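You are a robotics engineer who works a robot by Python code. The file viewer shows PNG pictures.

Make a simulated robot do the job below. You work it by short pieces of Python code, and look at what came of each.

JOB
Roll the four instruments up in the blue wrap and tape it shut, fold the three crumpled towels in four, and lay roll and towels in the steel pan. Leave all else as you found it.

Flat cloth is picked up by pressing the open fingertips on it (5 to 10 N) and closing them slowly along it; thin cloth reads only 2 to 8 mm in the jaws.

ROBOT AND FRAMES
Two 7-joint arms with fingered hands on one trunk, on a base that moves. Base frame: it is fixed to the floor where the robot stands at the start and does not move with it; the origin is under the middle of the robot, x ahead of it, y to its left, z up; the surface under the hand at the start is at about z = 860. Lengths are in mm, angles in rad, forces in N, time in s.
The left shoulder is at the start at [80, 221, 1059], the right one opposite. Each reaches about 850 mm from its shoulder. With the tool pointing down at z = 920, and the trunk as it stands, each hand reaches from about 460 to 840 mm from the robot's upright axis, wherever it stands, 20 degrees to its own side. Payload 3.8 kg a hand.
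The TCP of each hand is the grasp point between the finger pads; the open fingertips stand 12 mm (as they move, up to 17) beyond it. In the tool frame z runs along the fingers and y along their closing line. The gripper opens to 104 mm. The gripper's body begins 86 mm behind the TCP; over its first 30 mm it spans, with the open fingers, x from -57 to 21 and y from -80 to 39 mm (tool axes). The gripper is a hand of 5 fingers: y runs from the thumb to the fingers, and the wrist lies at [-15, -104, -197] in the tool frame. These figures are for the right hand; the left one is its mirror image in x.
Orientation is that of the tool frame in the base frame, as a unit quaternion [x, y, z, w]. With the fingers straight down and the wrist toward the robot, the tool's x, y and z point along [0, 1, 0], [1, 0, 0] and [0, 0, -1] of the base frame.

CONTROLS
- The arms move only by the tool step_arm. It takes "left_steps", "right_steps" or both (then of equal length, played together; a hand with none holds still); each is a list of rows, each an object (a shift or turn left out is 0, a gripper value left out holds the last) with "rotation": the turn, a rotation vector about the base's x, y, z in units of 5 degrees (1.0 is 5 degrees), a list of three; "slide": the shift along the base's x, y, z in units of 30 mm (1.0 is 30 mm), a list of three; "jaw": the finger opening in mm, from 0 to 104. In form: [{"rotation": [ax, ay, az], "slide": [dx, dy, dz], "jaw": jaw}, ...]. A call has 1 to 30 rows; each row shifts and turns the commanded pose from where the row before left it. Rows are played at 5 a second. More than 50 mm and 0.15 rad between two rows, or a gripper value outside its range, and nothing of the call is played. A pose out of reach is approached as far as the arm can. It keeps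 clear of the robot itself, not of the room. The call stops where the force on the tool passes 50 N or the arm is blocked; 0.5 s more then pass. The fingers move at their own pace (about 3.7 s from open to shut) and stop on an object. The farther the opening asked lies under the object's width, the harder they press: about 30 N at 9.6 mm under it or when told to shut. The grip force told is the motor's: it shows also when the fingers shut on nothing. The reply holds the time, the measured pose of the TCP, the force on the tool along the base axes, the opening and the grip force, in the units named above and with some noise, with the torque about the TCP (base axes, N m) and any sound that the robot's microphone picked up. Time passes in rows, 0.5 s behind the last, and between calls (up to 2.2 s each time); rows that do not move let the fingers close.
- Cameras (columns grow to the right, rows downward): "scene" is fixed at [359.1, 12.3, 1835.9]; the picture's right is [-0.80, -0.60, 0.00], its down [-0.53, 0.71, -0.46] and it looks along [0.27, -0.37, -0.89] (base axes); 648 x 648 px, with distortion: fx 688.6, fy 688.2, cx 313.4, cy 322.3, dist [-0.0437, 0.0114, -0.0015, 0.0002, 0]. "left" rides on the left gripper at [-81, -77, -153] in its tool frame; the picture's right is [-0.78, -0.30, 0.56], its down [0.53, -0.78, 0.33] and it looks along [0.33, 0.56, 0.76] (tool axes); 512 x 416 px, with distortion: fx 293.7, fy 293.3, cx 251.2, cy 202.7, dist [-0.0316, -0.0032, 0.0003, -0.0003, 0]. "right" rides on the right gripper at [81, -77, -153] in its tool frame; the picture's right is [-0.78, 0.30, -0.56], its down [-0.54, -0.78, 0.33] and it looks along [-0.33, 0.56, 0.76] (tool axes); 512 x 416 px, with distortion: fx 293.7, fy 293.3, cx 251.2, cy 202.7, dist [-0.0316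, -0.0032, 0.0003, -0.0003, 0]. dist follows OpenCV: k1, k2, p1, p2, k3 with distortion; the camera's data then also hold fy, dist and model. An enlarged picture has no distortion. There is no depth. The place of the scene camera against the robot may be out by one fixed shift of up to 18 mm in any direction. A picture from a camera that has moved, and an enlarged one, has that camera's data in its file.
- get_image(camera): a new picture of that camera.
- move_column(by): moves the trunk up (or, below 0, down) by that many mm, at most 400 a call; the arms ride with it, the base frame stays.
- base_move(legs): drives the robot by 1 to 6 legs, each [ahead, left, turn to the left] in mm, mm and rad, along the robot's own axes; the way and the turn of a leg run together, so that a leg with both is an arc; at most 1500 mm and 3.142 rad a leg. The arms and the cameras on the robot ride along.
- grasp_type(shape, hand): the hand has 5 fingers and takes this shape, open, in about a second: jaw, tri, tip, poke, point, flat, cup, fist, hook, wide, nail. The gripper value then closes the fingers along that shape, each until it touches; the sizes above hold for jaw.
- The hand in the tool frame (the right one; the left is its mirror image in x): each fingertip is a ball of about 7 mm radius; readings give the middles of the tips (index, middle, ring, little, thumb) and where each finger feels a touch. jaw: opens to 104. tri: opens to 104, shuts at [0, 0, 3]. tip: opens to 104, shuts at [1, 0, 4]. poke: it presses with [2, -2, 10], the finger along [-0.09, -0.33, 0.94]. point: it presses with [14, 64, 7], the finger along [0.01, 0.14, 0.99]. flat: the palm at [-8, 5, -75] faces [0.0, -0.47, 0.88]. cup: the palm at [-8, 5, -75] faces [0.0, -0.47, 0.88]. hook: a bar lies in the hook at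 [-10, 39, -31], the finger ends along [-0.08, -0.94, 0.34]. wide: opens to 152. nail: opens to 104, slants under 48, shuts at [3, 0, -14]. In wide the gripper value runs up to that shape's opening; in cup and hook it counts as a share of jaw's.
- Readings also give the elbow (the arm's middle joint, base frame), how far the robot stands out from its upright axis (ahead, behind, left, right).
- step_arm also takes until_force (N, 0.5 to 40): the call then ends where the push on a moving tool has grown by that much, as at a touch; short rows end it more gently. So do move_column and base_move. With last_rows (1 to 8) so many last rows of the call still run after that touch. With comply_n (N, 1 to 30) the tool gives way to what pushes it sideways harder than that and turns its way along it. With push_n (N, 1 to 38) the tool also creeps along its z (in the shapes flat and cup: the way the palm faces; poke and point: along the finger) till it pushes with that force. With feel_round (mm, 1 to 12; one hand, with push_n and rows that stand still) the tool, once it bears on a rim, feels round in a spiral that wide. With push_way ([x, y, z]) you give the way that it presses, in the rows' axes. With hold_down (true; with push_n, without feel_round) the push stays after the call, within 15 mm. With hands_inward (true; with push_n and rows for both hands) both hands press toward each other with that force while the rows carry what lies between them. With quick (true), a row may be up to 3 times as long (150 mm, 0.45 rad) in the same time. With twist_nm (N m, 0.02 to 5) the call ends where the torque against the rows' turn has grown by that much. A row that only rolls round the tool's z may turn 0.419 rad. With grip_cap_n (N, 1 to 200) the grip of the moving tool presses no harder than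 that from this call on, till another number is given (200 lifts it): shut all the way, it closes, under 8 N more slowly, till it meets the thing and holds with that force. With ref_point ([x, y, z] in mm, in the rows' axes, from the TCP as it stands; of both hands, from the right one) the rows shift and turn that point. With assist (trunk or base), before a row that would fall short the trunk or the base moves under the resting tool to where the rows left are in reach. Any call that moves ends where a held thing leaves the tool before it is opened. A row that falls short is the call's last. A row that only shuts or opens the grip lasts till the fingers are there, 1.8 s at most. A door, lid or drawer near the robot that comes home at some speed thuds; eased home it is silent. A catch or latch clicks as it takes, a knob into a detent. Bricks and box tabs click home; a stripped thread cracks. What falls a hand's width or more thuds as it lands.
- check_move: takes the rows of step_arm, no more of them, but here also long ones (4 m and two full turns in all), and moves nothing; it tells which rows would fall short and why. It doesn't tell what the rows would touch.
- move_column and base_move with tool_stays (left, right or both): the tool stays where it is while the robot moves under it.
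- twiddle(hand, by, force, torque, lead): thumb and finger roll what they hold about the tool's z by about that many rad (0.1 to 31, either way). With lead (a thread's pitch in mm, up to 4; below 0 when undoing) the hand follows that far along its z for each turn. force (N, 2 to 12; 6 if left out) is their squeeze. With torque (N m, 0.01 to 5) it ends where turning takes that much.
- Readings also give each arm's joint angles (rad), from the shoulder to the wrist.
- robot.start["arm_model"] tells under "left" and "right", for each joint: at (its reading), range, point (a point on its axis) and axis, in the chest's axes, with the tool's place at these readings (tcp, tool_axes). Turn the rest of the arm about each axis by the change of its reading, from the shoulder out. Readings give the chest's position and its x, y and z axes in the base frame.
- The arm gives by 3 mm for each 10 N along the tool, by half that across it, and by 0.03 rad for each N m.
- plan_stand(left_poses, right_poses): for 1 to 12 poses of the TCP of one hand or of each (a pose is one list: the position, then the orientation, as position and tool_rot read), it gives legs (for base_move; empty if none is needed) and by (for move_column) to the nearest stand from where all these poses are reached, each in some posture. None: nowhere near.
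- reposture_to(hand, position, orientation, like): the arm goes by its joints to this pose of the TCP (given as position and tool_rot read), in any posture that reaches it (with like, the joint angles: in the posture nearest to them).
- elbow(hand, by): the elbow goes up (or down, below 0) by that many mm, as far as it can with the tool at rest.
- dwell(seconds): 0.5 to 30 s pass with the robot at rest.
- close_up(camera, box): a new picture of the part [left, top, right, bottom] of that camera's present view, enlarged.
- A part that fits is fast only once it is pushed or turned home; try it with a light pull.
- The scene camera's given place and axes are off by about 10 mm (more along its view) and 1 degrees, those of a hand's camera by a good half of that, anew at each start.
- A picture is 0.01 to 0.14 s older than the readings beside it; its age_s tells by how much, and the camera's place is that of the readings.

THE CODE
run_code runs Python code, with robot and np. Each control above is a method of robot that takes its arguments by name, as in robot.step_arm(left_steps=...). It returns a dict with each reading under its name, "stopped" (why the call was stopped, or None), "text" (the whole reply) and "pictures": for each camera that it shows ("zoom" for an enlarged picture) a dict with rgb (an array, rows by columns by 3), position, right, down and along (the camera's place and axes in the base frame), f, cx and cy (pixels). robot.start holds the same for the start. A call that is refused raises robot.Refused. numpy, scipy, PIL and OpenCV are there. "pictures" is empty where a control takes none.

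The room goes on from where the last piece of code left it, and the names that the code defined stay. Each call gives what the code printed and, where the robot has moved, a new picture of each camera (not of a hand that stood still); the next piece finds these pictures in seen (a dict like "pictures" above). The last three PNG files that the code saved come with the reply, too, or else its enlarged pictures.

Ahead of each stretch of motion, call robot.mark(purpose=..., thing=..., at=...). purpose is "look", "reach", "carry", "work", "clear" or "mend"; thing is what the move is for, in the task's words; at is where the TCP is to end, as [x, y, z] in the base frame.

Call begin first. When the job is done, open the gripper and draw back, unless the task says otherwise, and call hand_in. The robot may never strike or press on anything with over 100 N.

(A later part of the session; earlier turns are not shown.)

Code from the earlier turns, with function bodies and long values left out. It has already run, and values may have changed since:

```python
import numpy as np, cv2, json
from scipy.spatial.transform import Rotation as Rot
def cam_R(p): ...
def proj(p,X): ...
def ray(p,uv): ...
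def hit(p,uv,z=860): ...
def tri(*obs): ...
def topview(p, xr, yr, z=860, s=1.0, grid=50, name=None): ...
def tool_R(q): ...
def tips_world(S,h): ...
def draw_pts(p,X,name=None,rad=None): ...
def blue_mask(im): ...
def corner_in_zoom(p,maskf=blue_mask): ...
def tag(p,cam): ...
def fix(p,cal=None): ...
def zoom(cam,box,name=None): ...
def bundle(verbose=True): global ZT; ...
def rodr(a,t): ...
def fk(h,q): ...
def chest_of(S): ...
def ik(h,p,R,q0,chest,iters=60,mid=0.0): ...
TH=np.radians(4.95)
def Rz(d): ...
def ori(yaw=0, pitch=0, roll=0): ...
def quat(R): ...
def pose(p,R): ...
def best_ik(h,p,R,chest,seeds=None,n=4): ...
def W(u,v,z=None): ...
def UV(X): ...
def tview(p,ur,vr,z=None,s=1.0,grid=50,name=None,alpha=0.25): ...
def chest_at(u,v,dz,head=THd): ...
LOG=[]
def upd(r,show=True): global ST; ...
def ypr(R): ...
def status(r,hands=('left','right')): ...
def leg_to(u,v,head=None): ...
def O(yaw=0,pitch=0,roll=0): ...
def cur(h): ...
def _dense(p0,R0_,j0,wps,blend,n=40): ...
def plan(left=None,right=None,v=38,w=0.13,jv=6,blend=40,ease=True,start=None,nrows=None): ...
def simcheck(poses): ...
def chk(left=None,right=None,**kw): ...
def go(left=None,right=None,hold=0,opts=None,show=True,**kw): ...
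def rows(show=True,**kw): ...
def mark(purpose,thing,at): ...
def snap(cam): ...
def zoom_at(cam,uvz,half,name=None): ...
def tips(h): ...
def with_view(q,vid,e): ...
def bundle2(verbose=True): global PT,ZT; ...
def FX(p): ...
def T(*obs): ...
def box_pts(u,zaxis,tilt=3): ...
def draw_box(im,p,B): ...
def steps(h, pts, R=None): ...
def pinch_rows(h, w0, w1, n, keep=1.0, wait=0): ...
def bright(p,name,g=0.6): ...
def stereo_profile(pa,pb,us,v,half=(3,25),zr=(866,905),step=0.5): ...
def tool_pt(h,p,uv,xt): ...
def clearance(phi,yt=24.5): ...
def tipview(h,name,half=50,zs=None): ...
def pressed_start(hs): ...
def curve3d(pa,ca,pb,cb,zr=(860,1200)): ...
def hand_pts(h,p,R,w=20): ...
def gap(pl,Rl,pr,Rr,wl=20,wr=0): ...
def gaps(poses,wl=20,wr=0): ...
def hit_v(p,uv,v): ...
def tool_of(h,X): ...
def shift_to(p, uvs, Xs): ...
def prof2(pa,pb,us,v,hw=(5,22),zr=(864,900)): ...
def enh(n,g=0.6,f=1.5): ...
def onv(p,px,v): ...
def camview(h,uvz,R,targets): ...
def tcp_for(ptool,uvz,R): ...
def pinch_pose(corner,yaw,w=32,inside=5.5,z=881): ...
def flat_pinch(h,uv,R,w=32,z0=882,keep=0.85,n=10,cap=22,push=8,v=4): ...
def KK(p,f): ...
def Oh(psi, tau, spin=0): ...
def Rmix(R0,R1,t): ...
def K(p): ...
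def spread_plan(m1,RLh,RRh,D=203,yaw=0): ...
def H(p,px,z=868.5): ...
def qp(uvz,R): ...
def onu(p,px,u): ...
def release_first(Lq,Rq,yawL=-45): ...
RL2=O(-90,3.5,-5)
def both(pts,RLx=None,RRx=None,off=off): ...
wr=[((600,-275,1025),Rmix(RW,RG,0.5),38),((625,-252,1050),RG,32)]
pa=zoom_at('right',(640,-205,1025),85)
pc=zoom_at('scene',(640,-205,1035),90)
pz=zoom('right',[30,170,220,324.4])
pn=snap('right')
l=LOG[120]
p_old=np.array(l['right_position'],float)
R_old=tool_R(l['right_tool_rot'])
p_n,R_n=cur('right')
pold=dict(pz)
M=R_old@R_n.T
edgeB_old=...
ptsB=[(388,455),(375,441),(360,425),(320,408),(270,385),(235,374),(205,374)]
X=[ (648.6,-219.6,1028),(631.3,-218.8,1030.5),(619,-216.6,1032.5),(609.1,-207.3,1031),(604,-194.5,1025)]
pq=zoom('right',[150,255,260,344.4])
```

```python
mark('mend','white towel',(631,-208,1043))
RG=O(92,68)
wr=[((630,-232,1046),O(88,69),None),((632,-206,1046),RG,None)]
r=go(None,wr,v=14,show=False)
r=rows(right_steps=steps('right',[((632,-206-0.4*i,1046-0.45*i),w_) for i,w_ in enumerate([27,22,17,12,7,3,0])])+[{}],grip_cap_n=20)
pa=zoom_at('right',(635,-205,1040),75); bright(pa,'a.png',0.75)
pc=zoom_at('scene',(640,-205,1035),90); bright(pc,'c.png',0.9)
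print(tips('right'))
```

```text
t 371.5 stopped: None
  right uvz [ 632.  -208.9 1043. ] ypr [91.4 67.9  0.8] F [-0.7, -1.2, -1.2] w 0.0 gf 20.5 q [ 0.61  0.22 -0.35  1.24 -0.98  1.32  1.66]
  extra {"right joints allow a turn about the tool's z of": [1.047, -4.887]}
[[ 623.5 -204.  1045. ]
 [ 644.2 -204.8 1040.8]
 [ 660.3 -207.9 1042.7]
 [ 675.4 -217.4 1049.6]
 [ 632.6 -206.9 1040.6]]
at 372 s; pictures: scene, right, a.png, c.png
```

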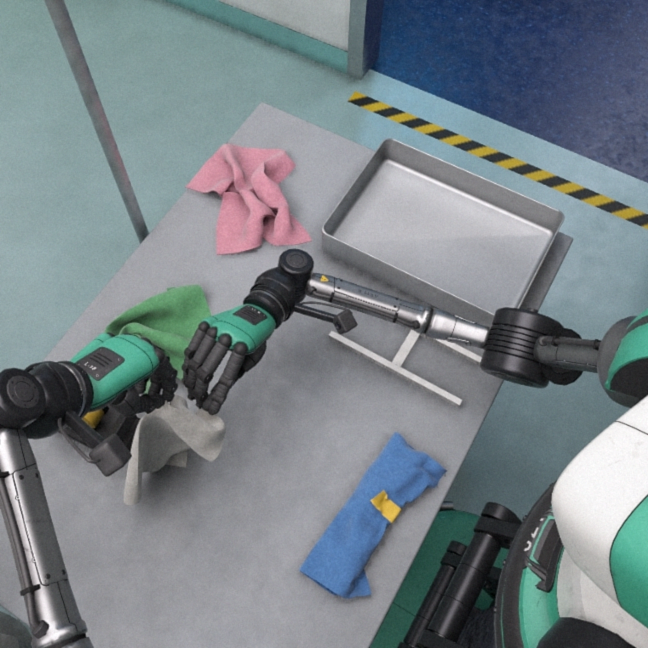

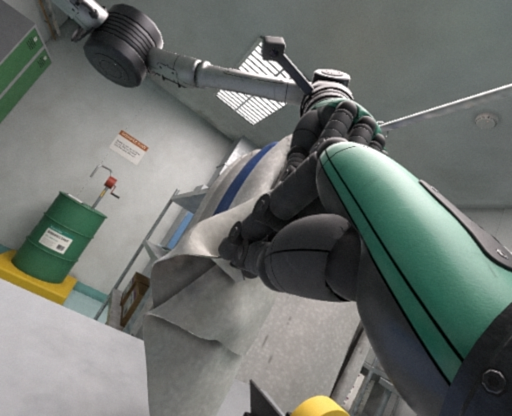

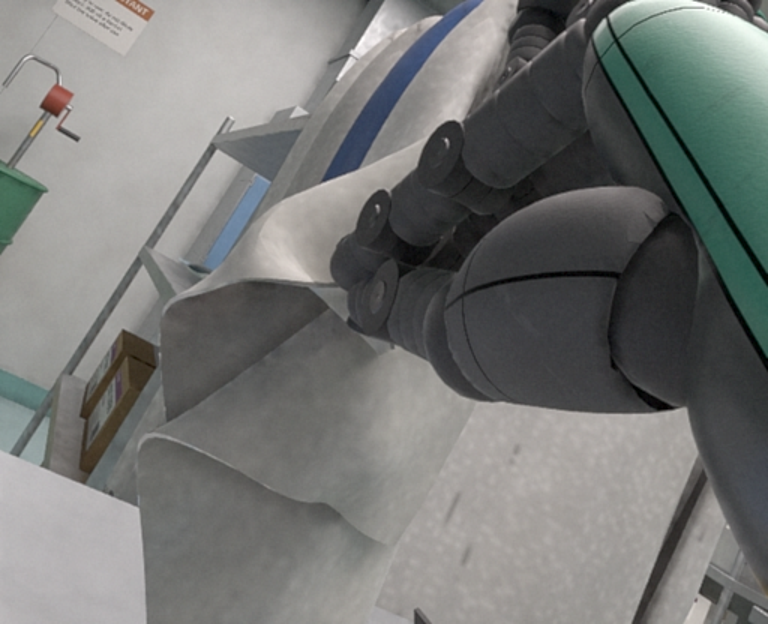

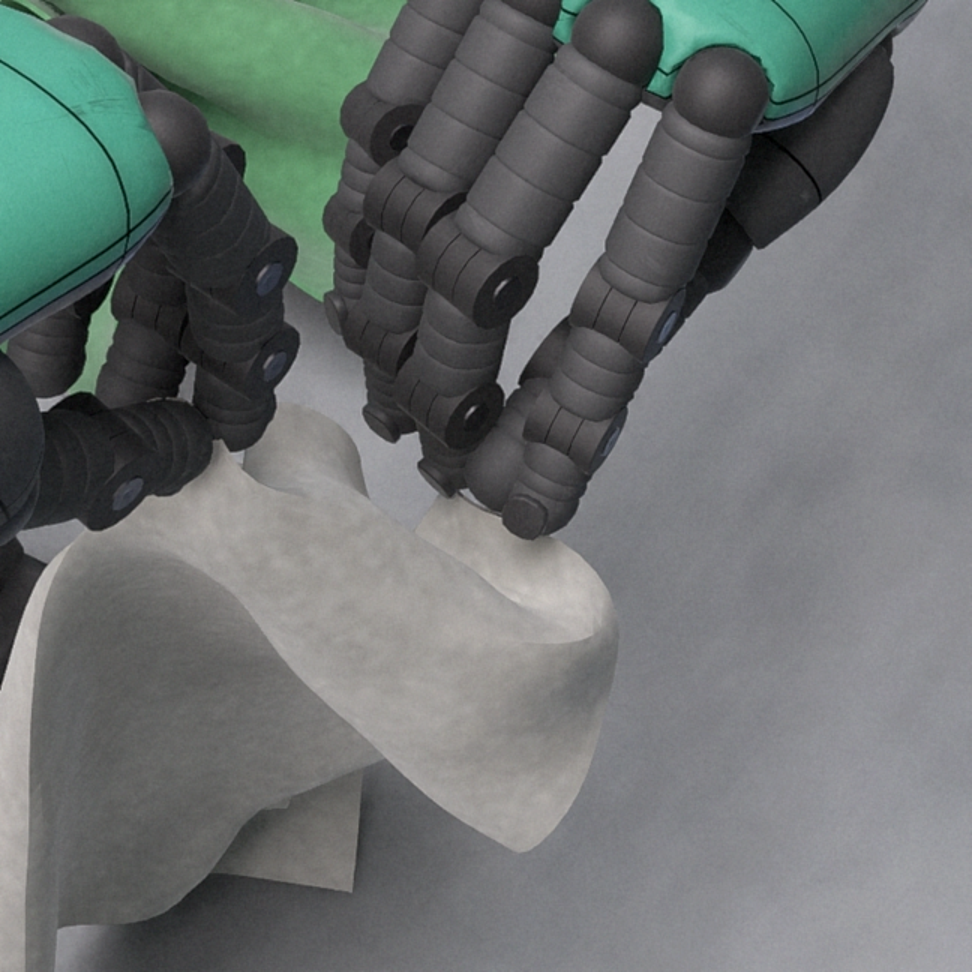

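```python
mark('mend','white towel',(632,-228,1034))
r=go(None,[((632,-222,1040),RG,16),((632,-228,1034),RG,36)],v=10,jv=5.5,blend=5)
pa=zoom_at('right',(635,-205,1025),75); bright(pa,'a.png',0.75)
pc=zoom_at('scene',(640,-205,1035),90); bright(pc,'c.png',0.9)
pb=zoom_at('left',(630,-205,1035),70); bright(pb,'b.png',0.9)
print(tips('right'))
```

```text
t 374.0 stopped: None
  right uvz [ 632.2 -227.2 1033.9] ypr [92.2 68.1 -0.1] F [-0.7, -1.3, -1.2] w 35.5 gf 0.0 q [ 0.6   0.24 -0.34  1.22 -0.95  1.36  1.62]
  extra {"right joints allow a turn about the tool's z of": [1.047, -4.887]}
[[ 624.7 -213.8 1054.9]
 [ 642.8 -214.  1055.5]
 [ 659.8 -217.1 1057. ]
 [ 674.2 -226.6 1064.1]
 [ 633.4 -233.9 1009.3]]
at 374 s; pictures: scene, right, a.png, c.png, b.png
```

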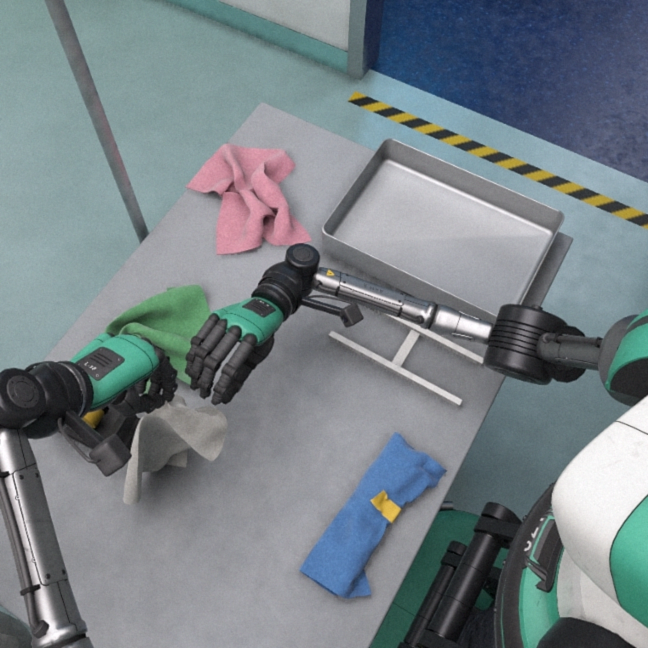

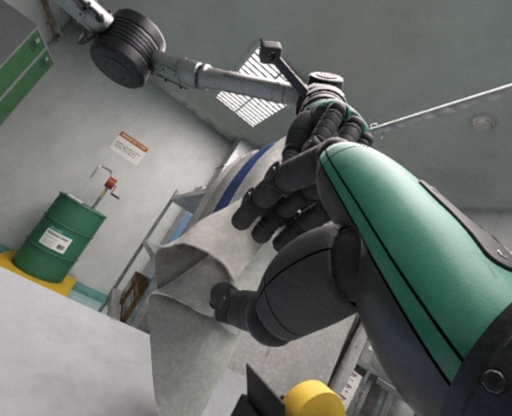

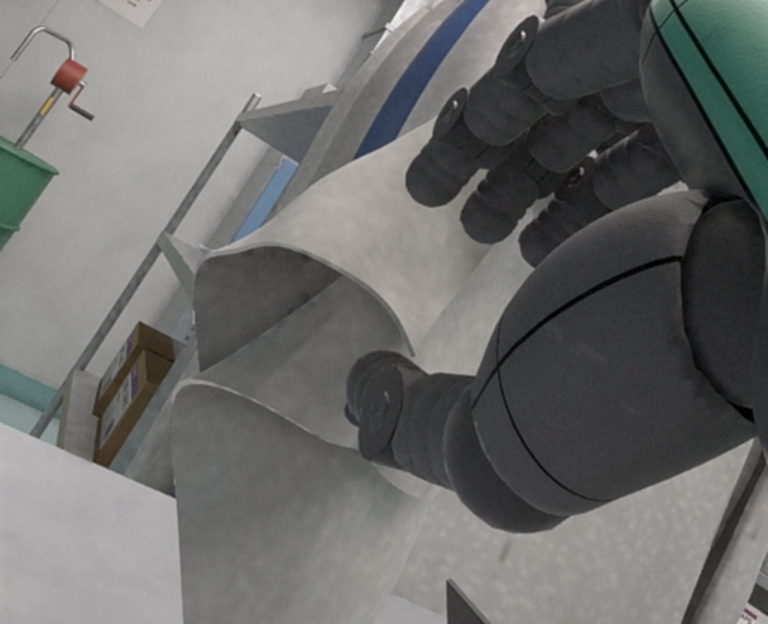

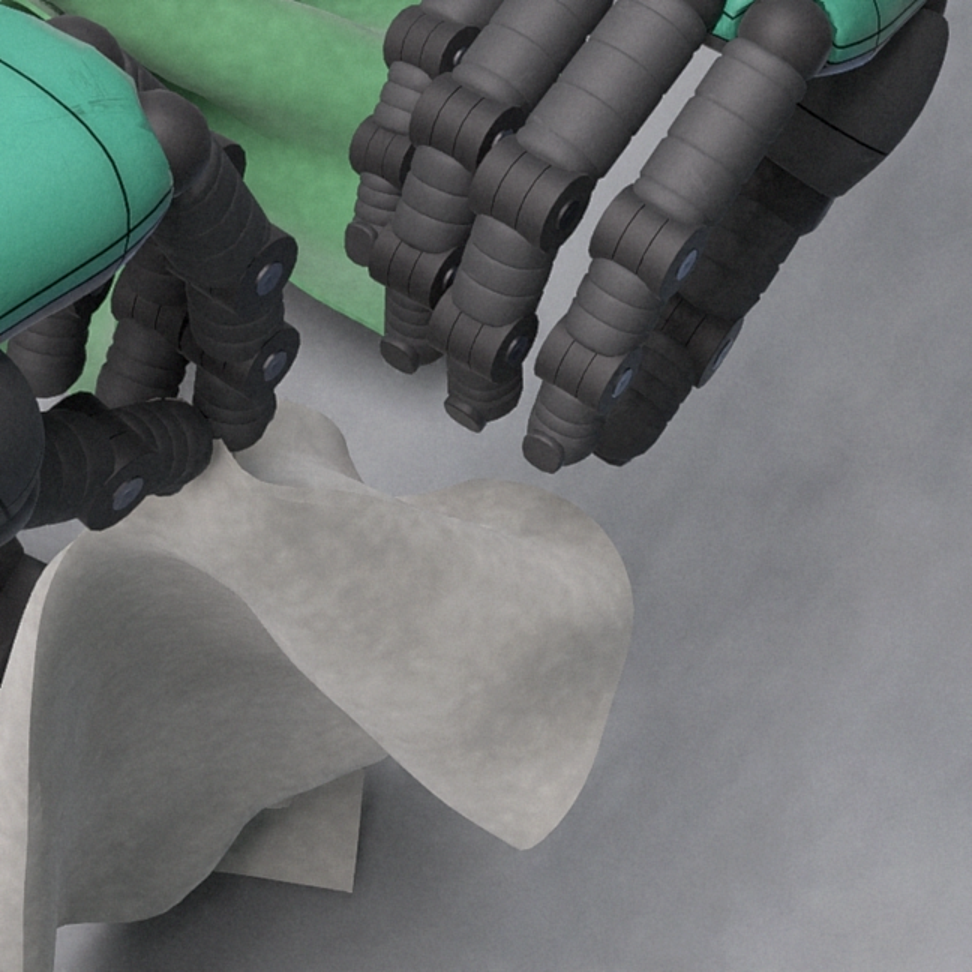

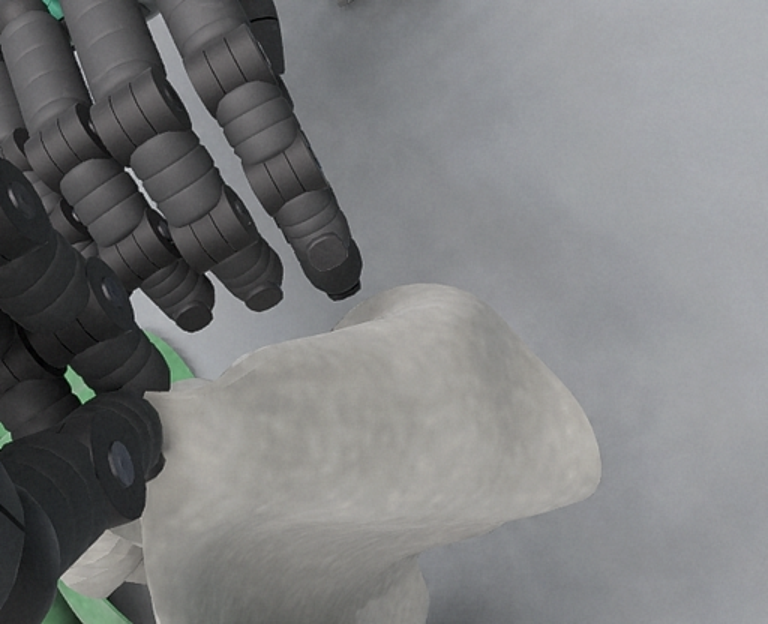

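```python
edge_c=[(440,490),(480,480),(520,481),(560,493),(600,522),(625,565),(633,610),(625,670),(600,740),(570,805),(530,848)]
print(curve3d(pa,[K(p) for p in [(412,355),(400,328),(380,297),(350,274),(310,255),(270,245),(230,251)]],pc,[K(p) for p in edge_c],(990,1060)))
eb=[(335,330),(355,305),(385,288),(420,283),(460,290),(500,318),(550,375),(585,420),(602,470)]
print(curve3d(pa,[K(p) for p in [(412,355),(400,328),(380,297),(350,274),(310,255),(270,245),(230,251)]],pb,[K(p) for p in eb],(990,1060)))
print(UV(fix(pa)['position']))
for px in [(412,355),(380,297),(350,274),(350,447),(430,497)]:
    print(px,[np.round(UV(fix(pa)['position']+ray(fix(pa),K(px))*d),1) for d in (190,200,210)])
```

```text
[[ 643.8 -213.1 1018.5    5.7]
 [ 636.5 -216.  1022.5   11.4]
 [ 637.  -191.3 1026.5   54.7]
 [ 624.9 -197.4 1027.5   52.1]
 [ 614.2 -194.4 1026.5   38.4]
 [ 613.9 -145.  1023.5   71.9]
 [ 599.9 -174.8 1017.     5.2]]
[[ 643.8 -213.1 1018.5    4. ]
 [ 636.5 -216.  1022.5    0.3]
 [ 637.  -191.3 1026.5   51.5]
 [ 624.9 -197.4 1027.5   35.9]
 [ 614.2 -194.4 1026.5   16.2]
 [ 613.9 -145.  1023.5   42.2]
 [ 602.4 -159.2 1016.5    9.6]]
[ 564.91499926 -397.85657615 1024.17818354]
(412, 355) [array([ 639.5, -223.2, 1018.8]), array([ 643.4, -214. , 1018.5]), array([ 647.3, -204.8, 1018.2])]
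(380, 297) [array([ 627.5, -218.5, 1026.2]), array([ 630.8, -209. , 1026.3]), array([ 634.1, -199.6, 1026.4])]
(350, 274) [array([ 619.4, -215.9, 1027.2]), array([ 622.2, -206.3, 1027.4]), array([ 625.1, -196.7, 1027.5])]
(350, 447) [array([ 636.9, -224.4,  995.7]), array([ 640.7, -215.2,  994.2]), array([ 644.5, -206.1,  992.7])]
(430, 497) [array([ 655. , -233. ,  995.7]), array([ 659.8, -224.4,  994.2]), array([ 664.5, -215.7,  992.7])]
at 374 s; pictures: none, as the robot has not moved
```

```python
RG=O(92,102)
wl=[((668.7,-165.4,1180),RL2,None)]
wr=[((630,-238,1101),RG,40)]
chk(wl,wr,v=14,w=0.11)
out,poses=plan(wl,wr,v=14,w=0.11); print(gaps(poses,5,40), gap(W(*wl[0][0]),RL2,W(629,-205,1103),RG,5,40), UV(W(630,-238,1101)+RG@np.array([-15,-104,-197])).round())
print(robot.check_move(**plan(wl+wl,wr+[((629,-203,1103),RG,40)])[0])['text'])
```

```text
sim left err 0.0 margin 0.44 q [ 1.66  0.47 -1.17  1.1   2.01 -1.57 -0.83] elbow [ 431.   99. 1252.]
 sim right err 0.0 margin 0.54 q [ 0.6   0.14 -0.38  1.06 -0.39  1.46  1.38] elbow [ 333. -483.  998.]
 rows 7
every row is in reach
left fingertips at the last pose, as now bent (base frame): [[676.0, -121.0, 1177.0], [691.0, -113.0, 1177.0], [708.0, -109.0, 1179.0], [724.0, -109.0, 1189.0], [678.0, -108.0, 1182.0]]
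right fingertips at the last pose, as now bent (base frame): [[642.0, -185.0, 1127.0], [659.0, -183.0, 1127.0], [676.0, -185.0, 1126.0], [691.0, -195.0, 1125.0], [648.0, -175.0, 1077.0]]
[41, 43, 47, 50, 54, 57, 61, 63] 38.48180040807107 [ 651. -408.  958.]
every row is in reach
left fingertips at the last pose, as now bent (base frame): [[676.0, -121.0, 1177.0], [691.0, -113.0, 1177.0], [708.0, -109.0, 1178.0], [724.0, -109.0, 1189.0], [678.0, -108.0, 1182.0]]
right fingertips at the last pose, as now bent (base frame): [[638.0, -150.0, 1128.0], [655.0, -148.0, 1128.0], [672.0, -150.0, 1128.0], [687.0, -161.0, 1127.0], [644.0, -140.0, 1079.0]]
at 374 s; pictures: scene
```

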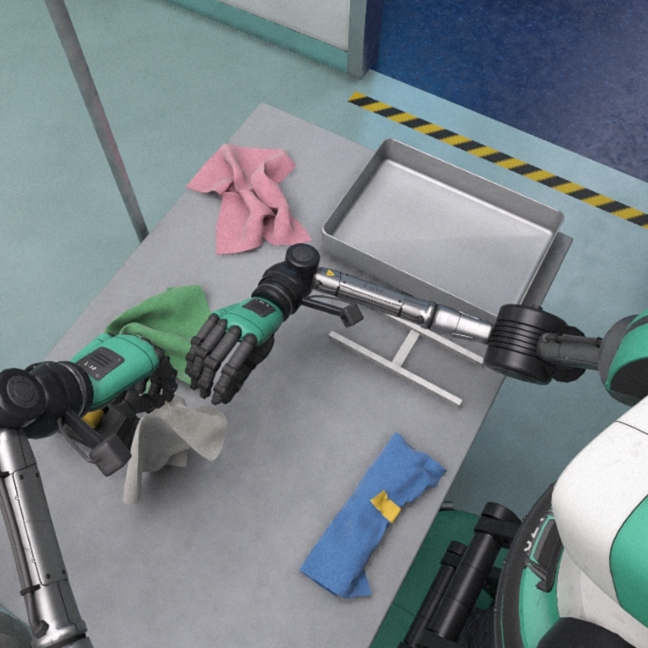

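```python
mark('mend','white towel',(629,-205,1103))
r=go(wl,wr,v=14,w=0.11)
pa=zoom_at('right',(635,-205,1095),75); bright(pa,'a.png',0.75)
pc=zoom_at('scene',(640,-205,1105),90); bright(pc,'c.png',0.9)
print(tips('right'))
```

```text
t 375.7 stopped: None
  left uvz [ 668.5 -165.6 1180.2] ypr [-90.    3.7  -5.4] F [-0.1, 0.2, -0.4] w 3.9 gf 21.7 q [ 1.79  0.5  -1.41  1.1   2.21 -1.48 -0.88]
  right uvz [ 629.8 -238.5 1101.1] ypr [ -89.2   78.1 -178.9] F [-1.0, -1.0, -1.5] w 40.6 gf 0.1 q [ 0.6   0.16 -0.4   1.07 -0.37  1.44  1.36]
  extra {"left joints allow a turn about the tool's z of": [0.524, -3.316], "right joints allow a turn about the tool's z of": [2.094, -4.887]}
[[ 623.4 -240.8 1127.6]
 [ 641.2 -240.4 1128.7]
 [ 657.6 -243.  1127.4]
 [ 672.7 -254.6 1127.6]
 [ 629.9 -230.3 1074.3]]
at 376 s; pictures: scene, right, left, a.png, c.png
```

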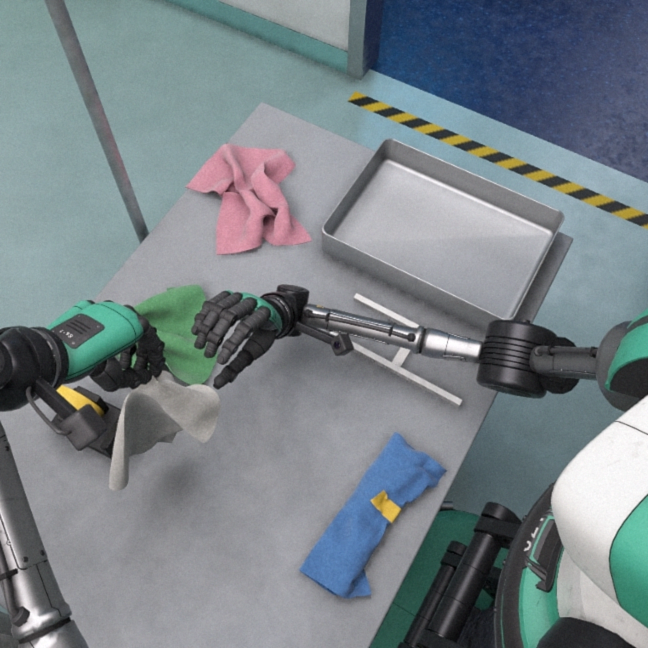

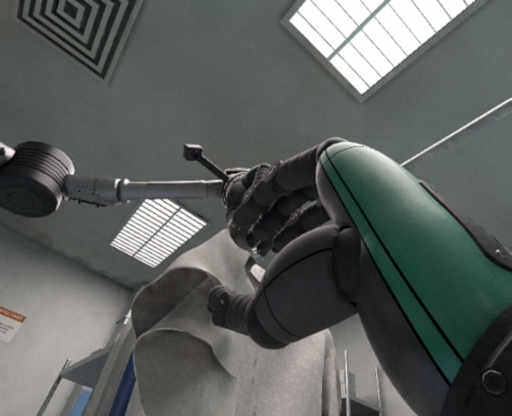

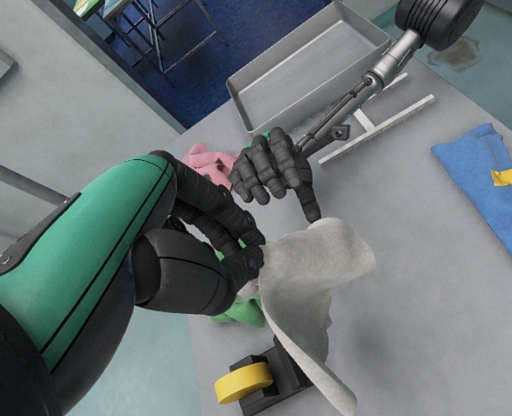

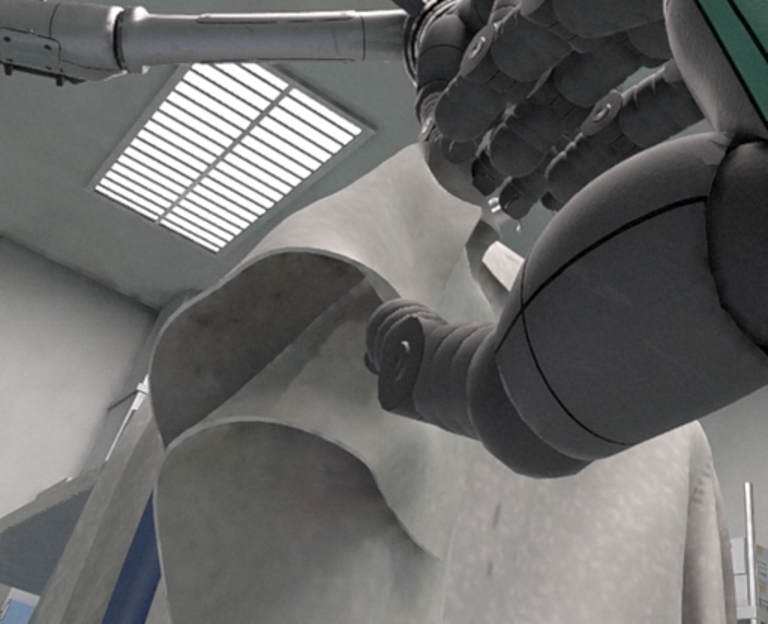

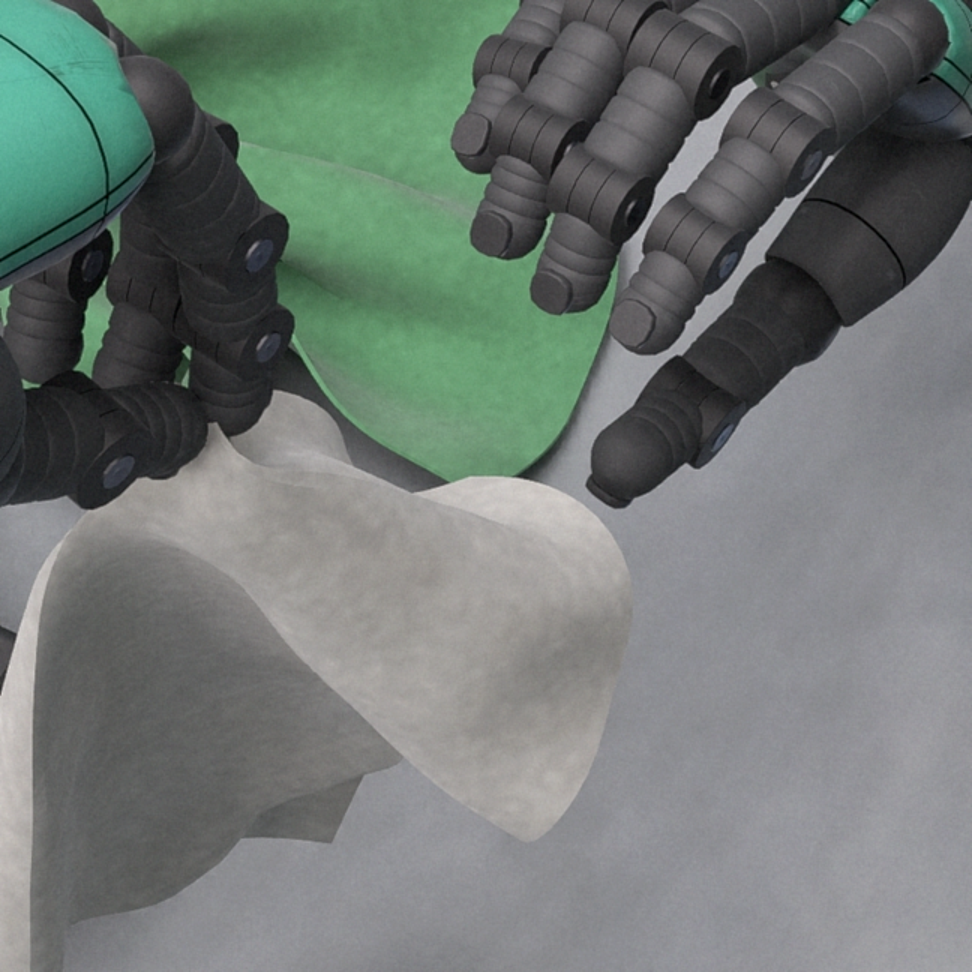

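```python
edge_c=[(415,492),(460,479),(500,477),(550,487),(590,510),(618,550),(631,595),(625,660),(600,740),(570,805),(535,840)]
print(curve3d(pa,[K(p) for p in [(398,297),(380,277),(350,258),(320,251),(280,250),(245,263)]],pc,[K(p) for p in edge_c],(1060,1130)))
print(proj(fix(pc),W(*tips('right')[4]))*1.5, proj(fix(pa),W(*tips('right')[4]))*1.5)
print(T((pa,K((390,330))),(pc,K((620,458)))))
```

```text
[[ 633.1 -214.  1093.     0.9]
 [ 627.5 -212.9 1096.     0.2]
 [ 619.6 -210.6 1098.     1.1]
 [ 612.9 -207.7 1097.5    0.5]
 [ 605.8 -200.2 1097.     0.2]
 [ 601.4 -191.2 1094.5    0.4]]
[631.27219824 467.30251101] [402.33605119 345.71991475]
(array([ 629.4, -228.1, 1078.9]), array([2.2, 2.2]))
at 376 s; pictures: none, as the robot has not moved
```

```python
mark('mend','white towel',(629,-205,1106))
pts=[((629.5,-234,1101),None),((629,-225,1101),None),((629,-216,1101),None),((629,-210,1101.5),None),((629,-208,1103),35)]
pts+=[((629,-207+0.5*i,1104+0.5*i),w_) for i,w_ in enumerate([29,23,17,11,5,0])]
r=rows(right_steps=steps('right',pts,RG)+[{}],grip_cap_n=20)
pa=zoom_at('right',(635,-205,1105),75); bright(pa,'a.png',0.75)
pc=zoom_at('scene',(640,-205,1105),90); bright(pc,'c.png',0.9)
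print(tips('right'))
```

```text
t 381.1 stopped: None
  right uvz [ 629.3 -204.3 1106.6] ypr [-87.7  77.8 179.6] F [-0.9, -1.1, -1.6] w 0.0 gf 19.8 q [ 0.61  0.1  -0.43  1.06 -0.38  1.4   1.33]
  extra {"right joints allow a turn about the tool's z of": [2.269, -4.538]}
[[ 623.8 -202.  1116.2]
 [ 640.9 -201.2 1108.6]
 [ 657.1 -203.7 1108.2]
 [ 671.8 -214.7 1106.4]
 [ 628.  -200.9 1102.9]]
at 381 s; pictures: scene, right, a.png, c.png
```

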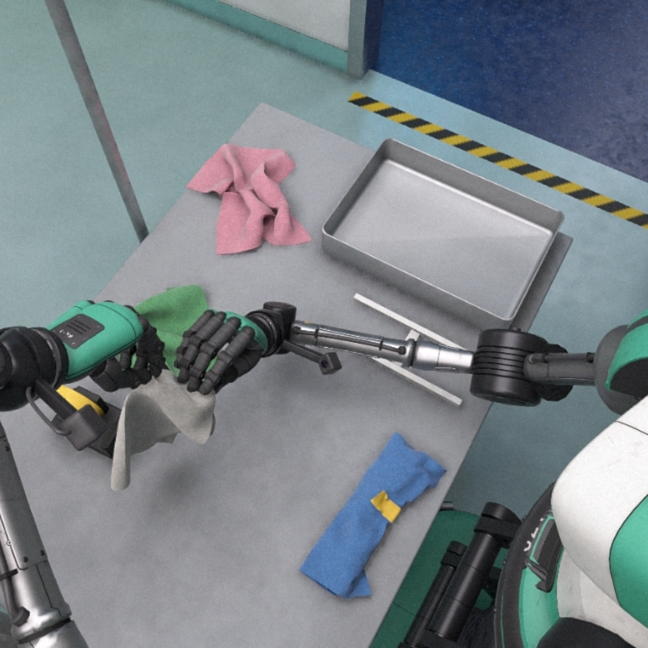

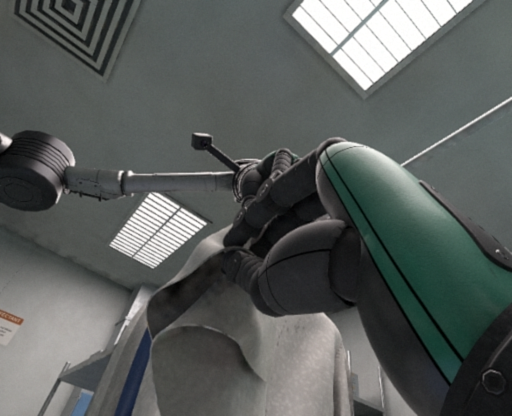

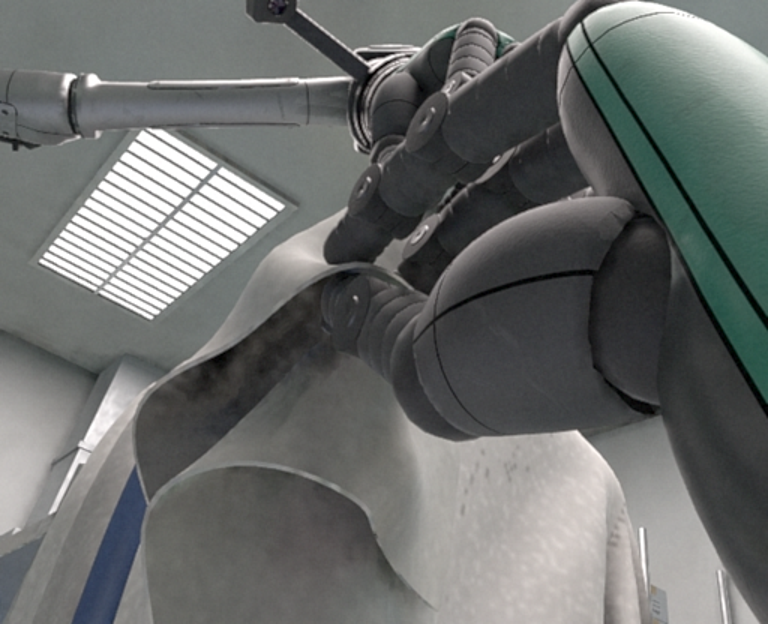

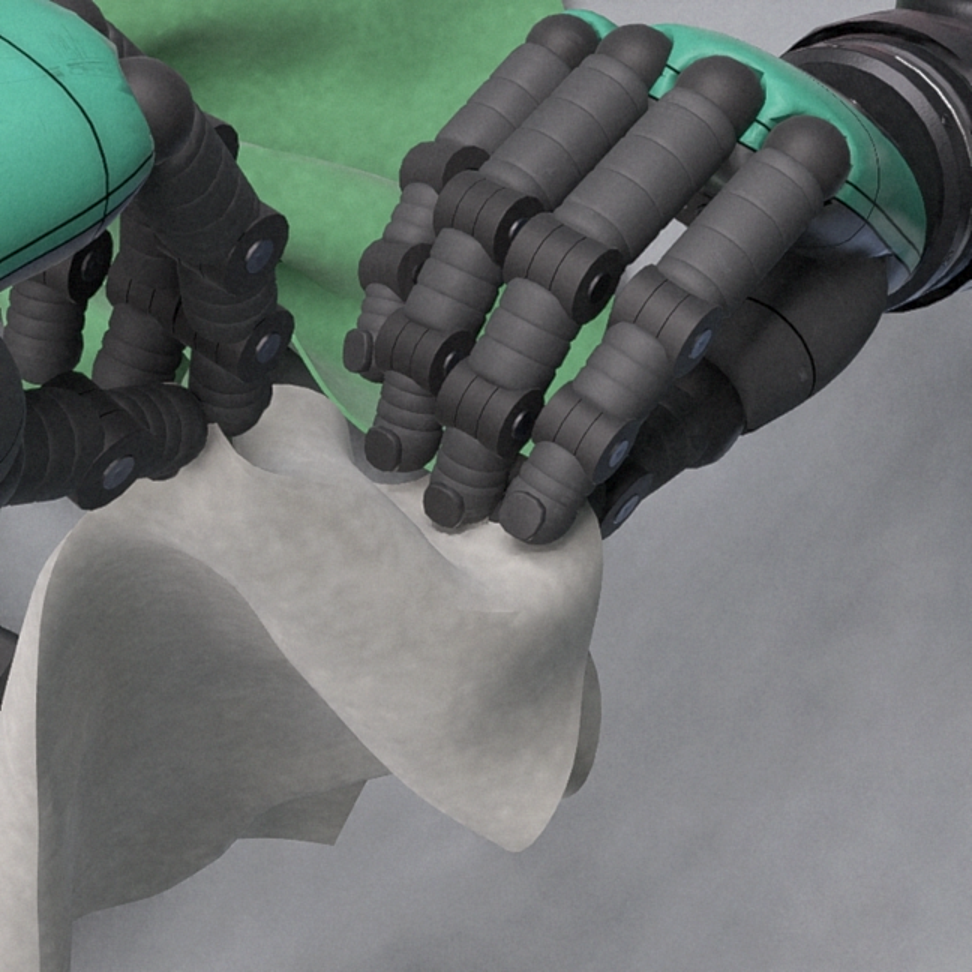

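```python
def OhL(psi,tau,spin=0):
    a=np.radians(psi)+TH; t=np.radians(tau)
    z=np.array([np.cos(a)*np.cos(t),np.sin(a)*np.cos(t),-np.sin(t)]); y=np.array([-np.sin(a),np.cos(a),0]); x=np.cross(y,z)
    return np.stack([x,y,z],1)@Rot.from_rotvec([0,0,np.radians(spin)]).as_matrix()
LW=OhL(-28,27); RH=O(8,32); RGc=cur('right')[1]
print(np.degrees(Rot.from_matrix(LW@RL2.T).magnitude()),np.degrees(Rot.from_matrix(RH@RGc.T).magnitude()),Rot.from_matrix(LW@RL2.T).as_rotvec())
wl=[((668,-163,1181),RL2,20),((662,-115,1180),Rmix(RL2,LW,0.15),28),((625,-70,1095),Rmix(RL2,LW,0.58),38),((570,-100,990),LW,46)]
wr=[((629,-205,1107),RGc,None),((630,-212,1118),Rmix(RGc,RH,0.15),None),((635,-222,1150),Rmix(RGc,RH,0.58),None),((640,-222,1172),RH,None)]
out,poses=plan(wl,wr,v=30,w=0.145,blend=30); print(gaps(poses,40,2)); chk(wl,wr,v=30,w=0.145,blend=30)
```

```text
153.89349673404777 105.00578923154336 [-1.30787376  0.28288876  2.3288963 ]
[43, 43, 44, 45, 48, 56, 65, 70, 74, 77, 81, 87, 96, 106, 116, 126, 136, 141, 115, 93, 79, 73, 77, 81]
 sim left err 0.0 margin 0.05 q [-0.08  0.54 -0.61  2.41 -0.65 -1.29  2.3 ] elbow [146. 127. 974.]
 sim right err 0.0 margin 0.24 q [ 1.3   0.5  -1.12  2.14  0.3  -1.59  1.15] elbow [ 420. -567. 1159.]
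 rows 23
every row is in reach
left fingertips at the last pose, as now bent (base frame): [[587.0, -40.0, 993.0], [577.0, -42.0, 980.0], [566.0, -41.0, 966.0], [550.0, -32.0, 958.0], [576.0, -49.0, 993.0]]
right fingertips at the last pose, as now bent (base frame): [[664.0, -158.0, 1173.0], [662.0, -176.0, 1170.0], [663.0, -193.0, 1172.0], [661.0, -208.0, 1183.0], [653.0, -165.0, 1168.0]]
at 381 s; pictures: scene
```

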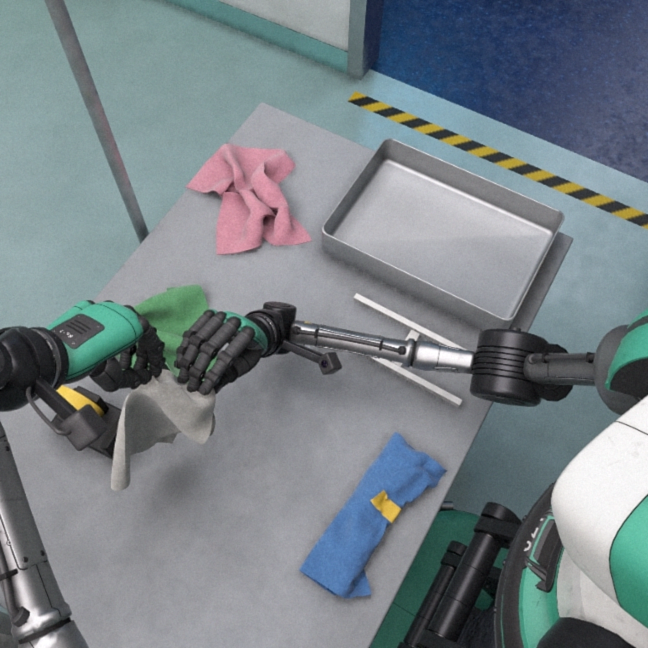

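```python
mark('mend','white towel',(655,-222,1172))
wl=[((668,-163,1181),RL2,20),((665,-115,1180),Rmix(RL2,LW,0.15),28),((645,-70,1095),Rmix(RL2,LW,0.58),38),((590,-100,988),LW,46)]
wr=[((629,-205,1107),RGc,None),((632,-212,1118),Rmix(RGc,RH,0.15),None),((645,-222,1150),Rmix(RGc,RH,0.58),None),((655,-222,1172),RH,None)]
r=go(wl,wr,v=30,w=0.145,blend=30,hold=3)
pb=zoom_at('left',(630,-190,970),130); bright(pb,'b.png',0.75)
pc=zoom_at('scene',(640,-200,1000),140); bright(pc,'c.png',0.9)
pa=zoom_at('right',(640,-200,1000),130); bright(pa,'a.png',0.75)
```

```text
t 386.6 stopped: None
  left uvz [589.5 -98.8 987.9] ypr [ 62.   -0.  -62.6] F [1.5, 0.4, -1.3] w 45.6 gf 0.1 q [ 0.7   0.94 -1.3   2.36 -0.34 -1.56  2.82]
  right uvz [ 655.  -221.9 1171.4] ypr [ 7.8 31.8  0.2] F [-0.1, -0.3, -0.8] w 0.0 gf 20.0 q [ 1.42  0.53 -1.22  2.09  0.37 -1.52  1.23]
  extra {'left_mean force': [1.46, 0.46, -1.45], 'right_mean force': [-0.1, -0.53, -0.89], "left joints allow a turn about the tool's z of": [2.793, -1.745], "right joints allow a turn about the tool's z of": [0.698, -4.014]}
at 388 s; pictures: scene, right, left, b.png, c.png, a.png
```

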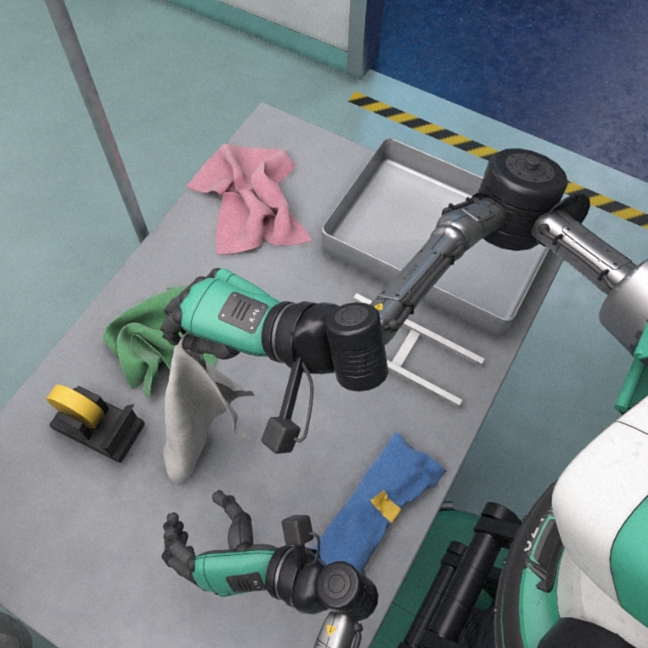

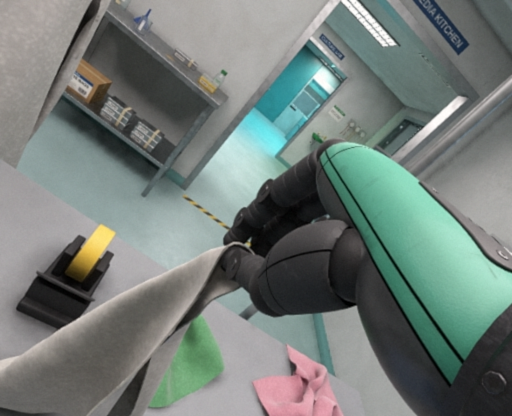

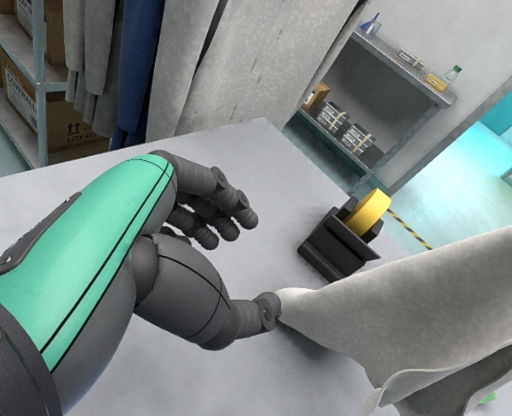

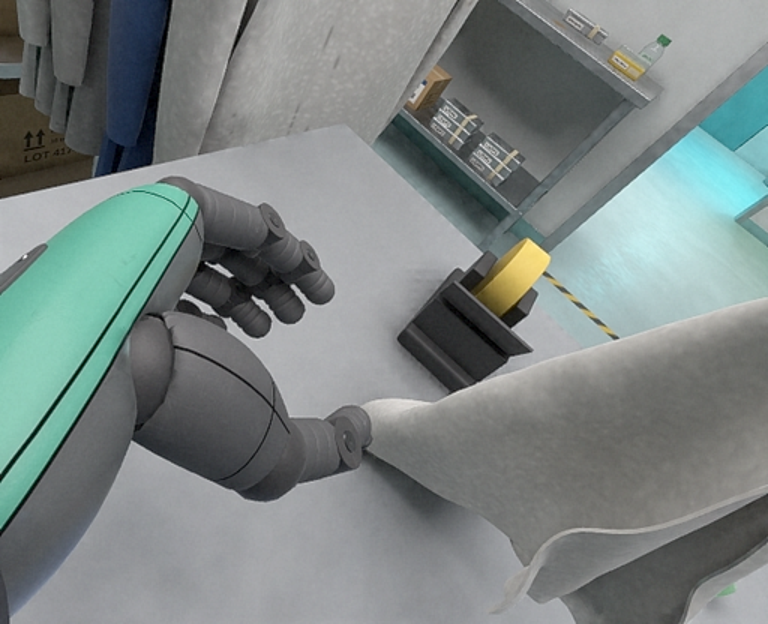

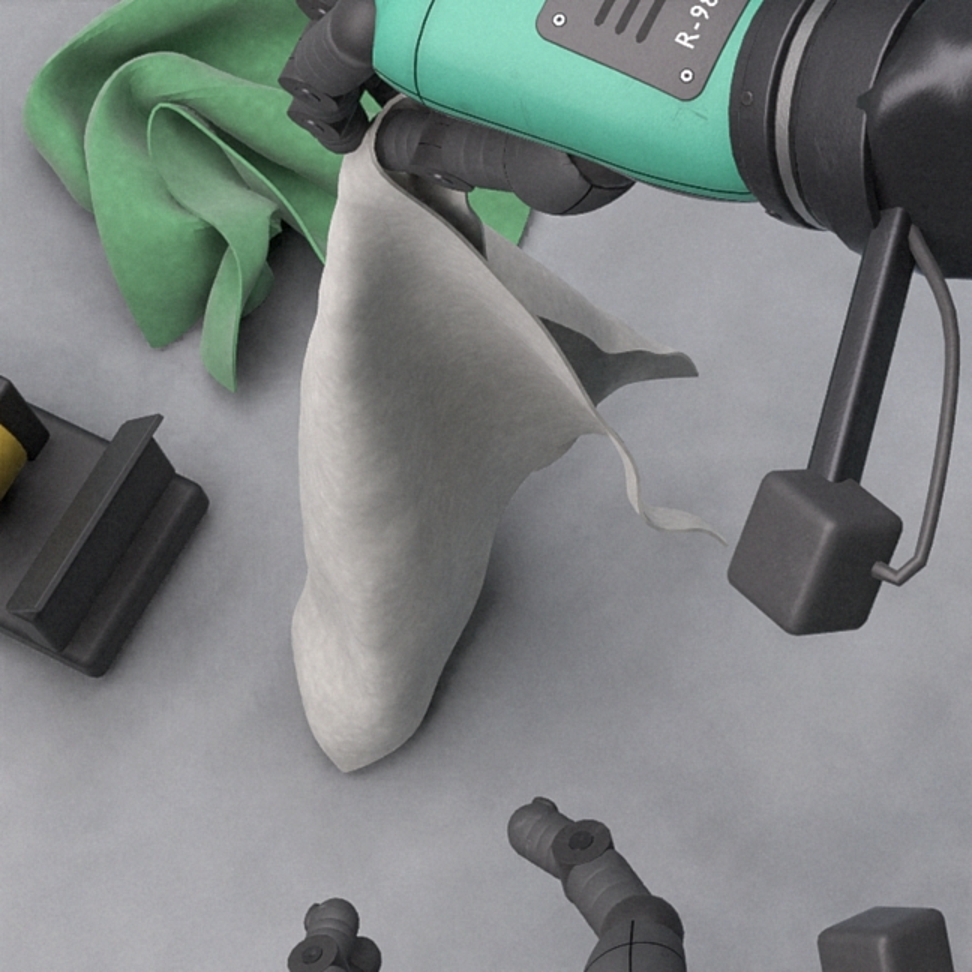

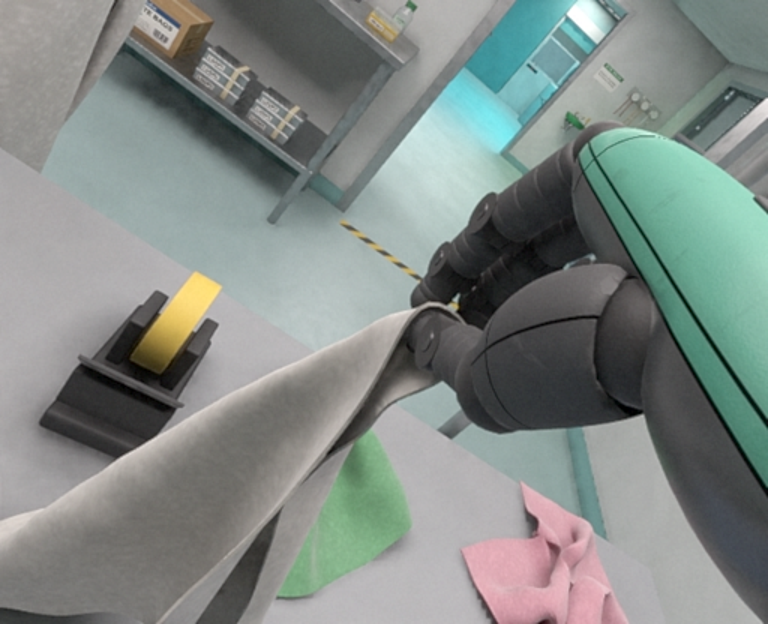

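```python
print(T((pb,K((492,612))),(pc,K((726,545)))))
edge_c=[(726,545),(700,528),(670,528),(645,522),(632,495),(625,455),(605,430),(585,395),(540,325),(485,255)]
print(curve3d(pb,[K(p) for p in [(492,612),(510,600),(525,583),(532,558),(550,538),(580,529),(620,531),(660,527),(710,508),(760,490)]],pc,[K(p) for p in edge_c],(900,1100)))
pb2=zoom('left',[320,330,425,415.3]); bright(pb2,'b.png',0.8)
pc2=zoom('scene',[200,380,270,450]); bright(pc2,'c.png',0.9)
```

```text
(array([ 585.5, -220.7,  961.9]), array([10., 10.]))
[[ 629.  -240.6  908.5    0.6]
 [ 623.1 -232.7  933.     5.5]
 [ 619.5 -224.6  953.    14.2]
 [ 605.9 -207.2  981.5   28.8]
 [ 602.  -200.1  999.5   36.6]
 [ 727.2 -274.7  901.5   28.3]
 [ 709.6 -271.9  938.    11.6]
 [ 695.6 -266.8  969.5    2.4]
 [ 682.3 -256.5 1005.     2.9]
 [ 671.3 -248.4 1032.5    2.8]]
at 388 s; pictures: b.png, c.png
```

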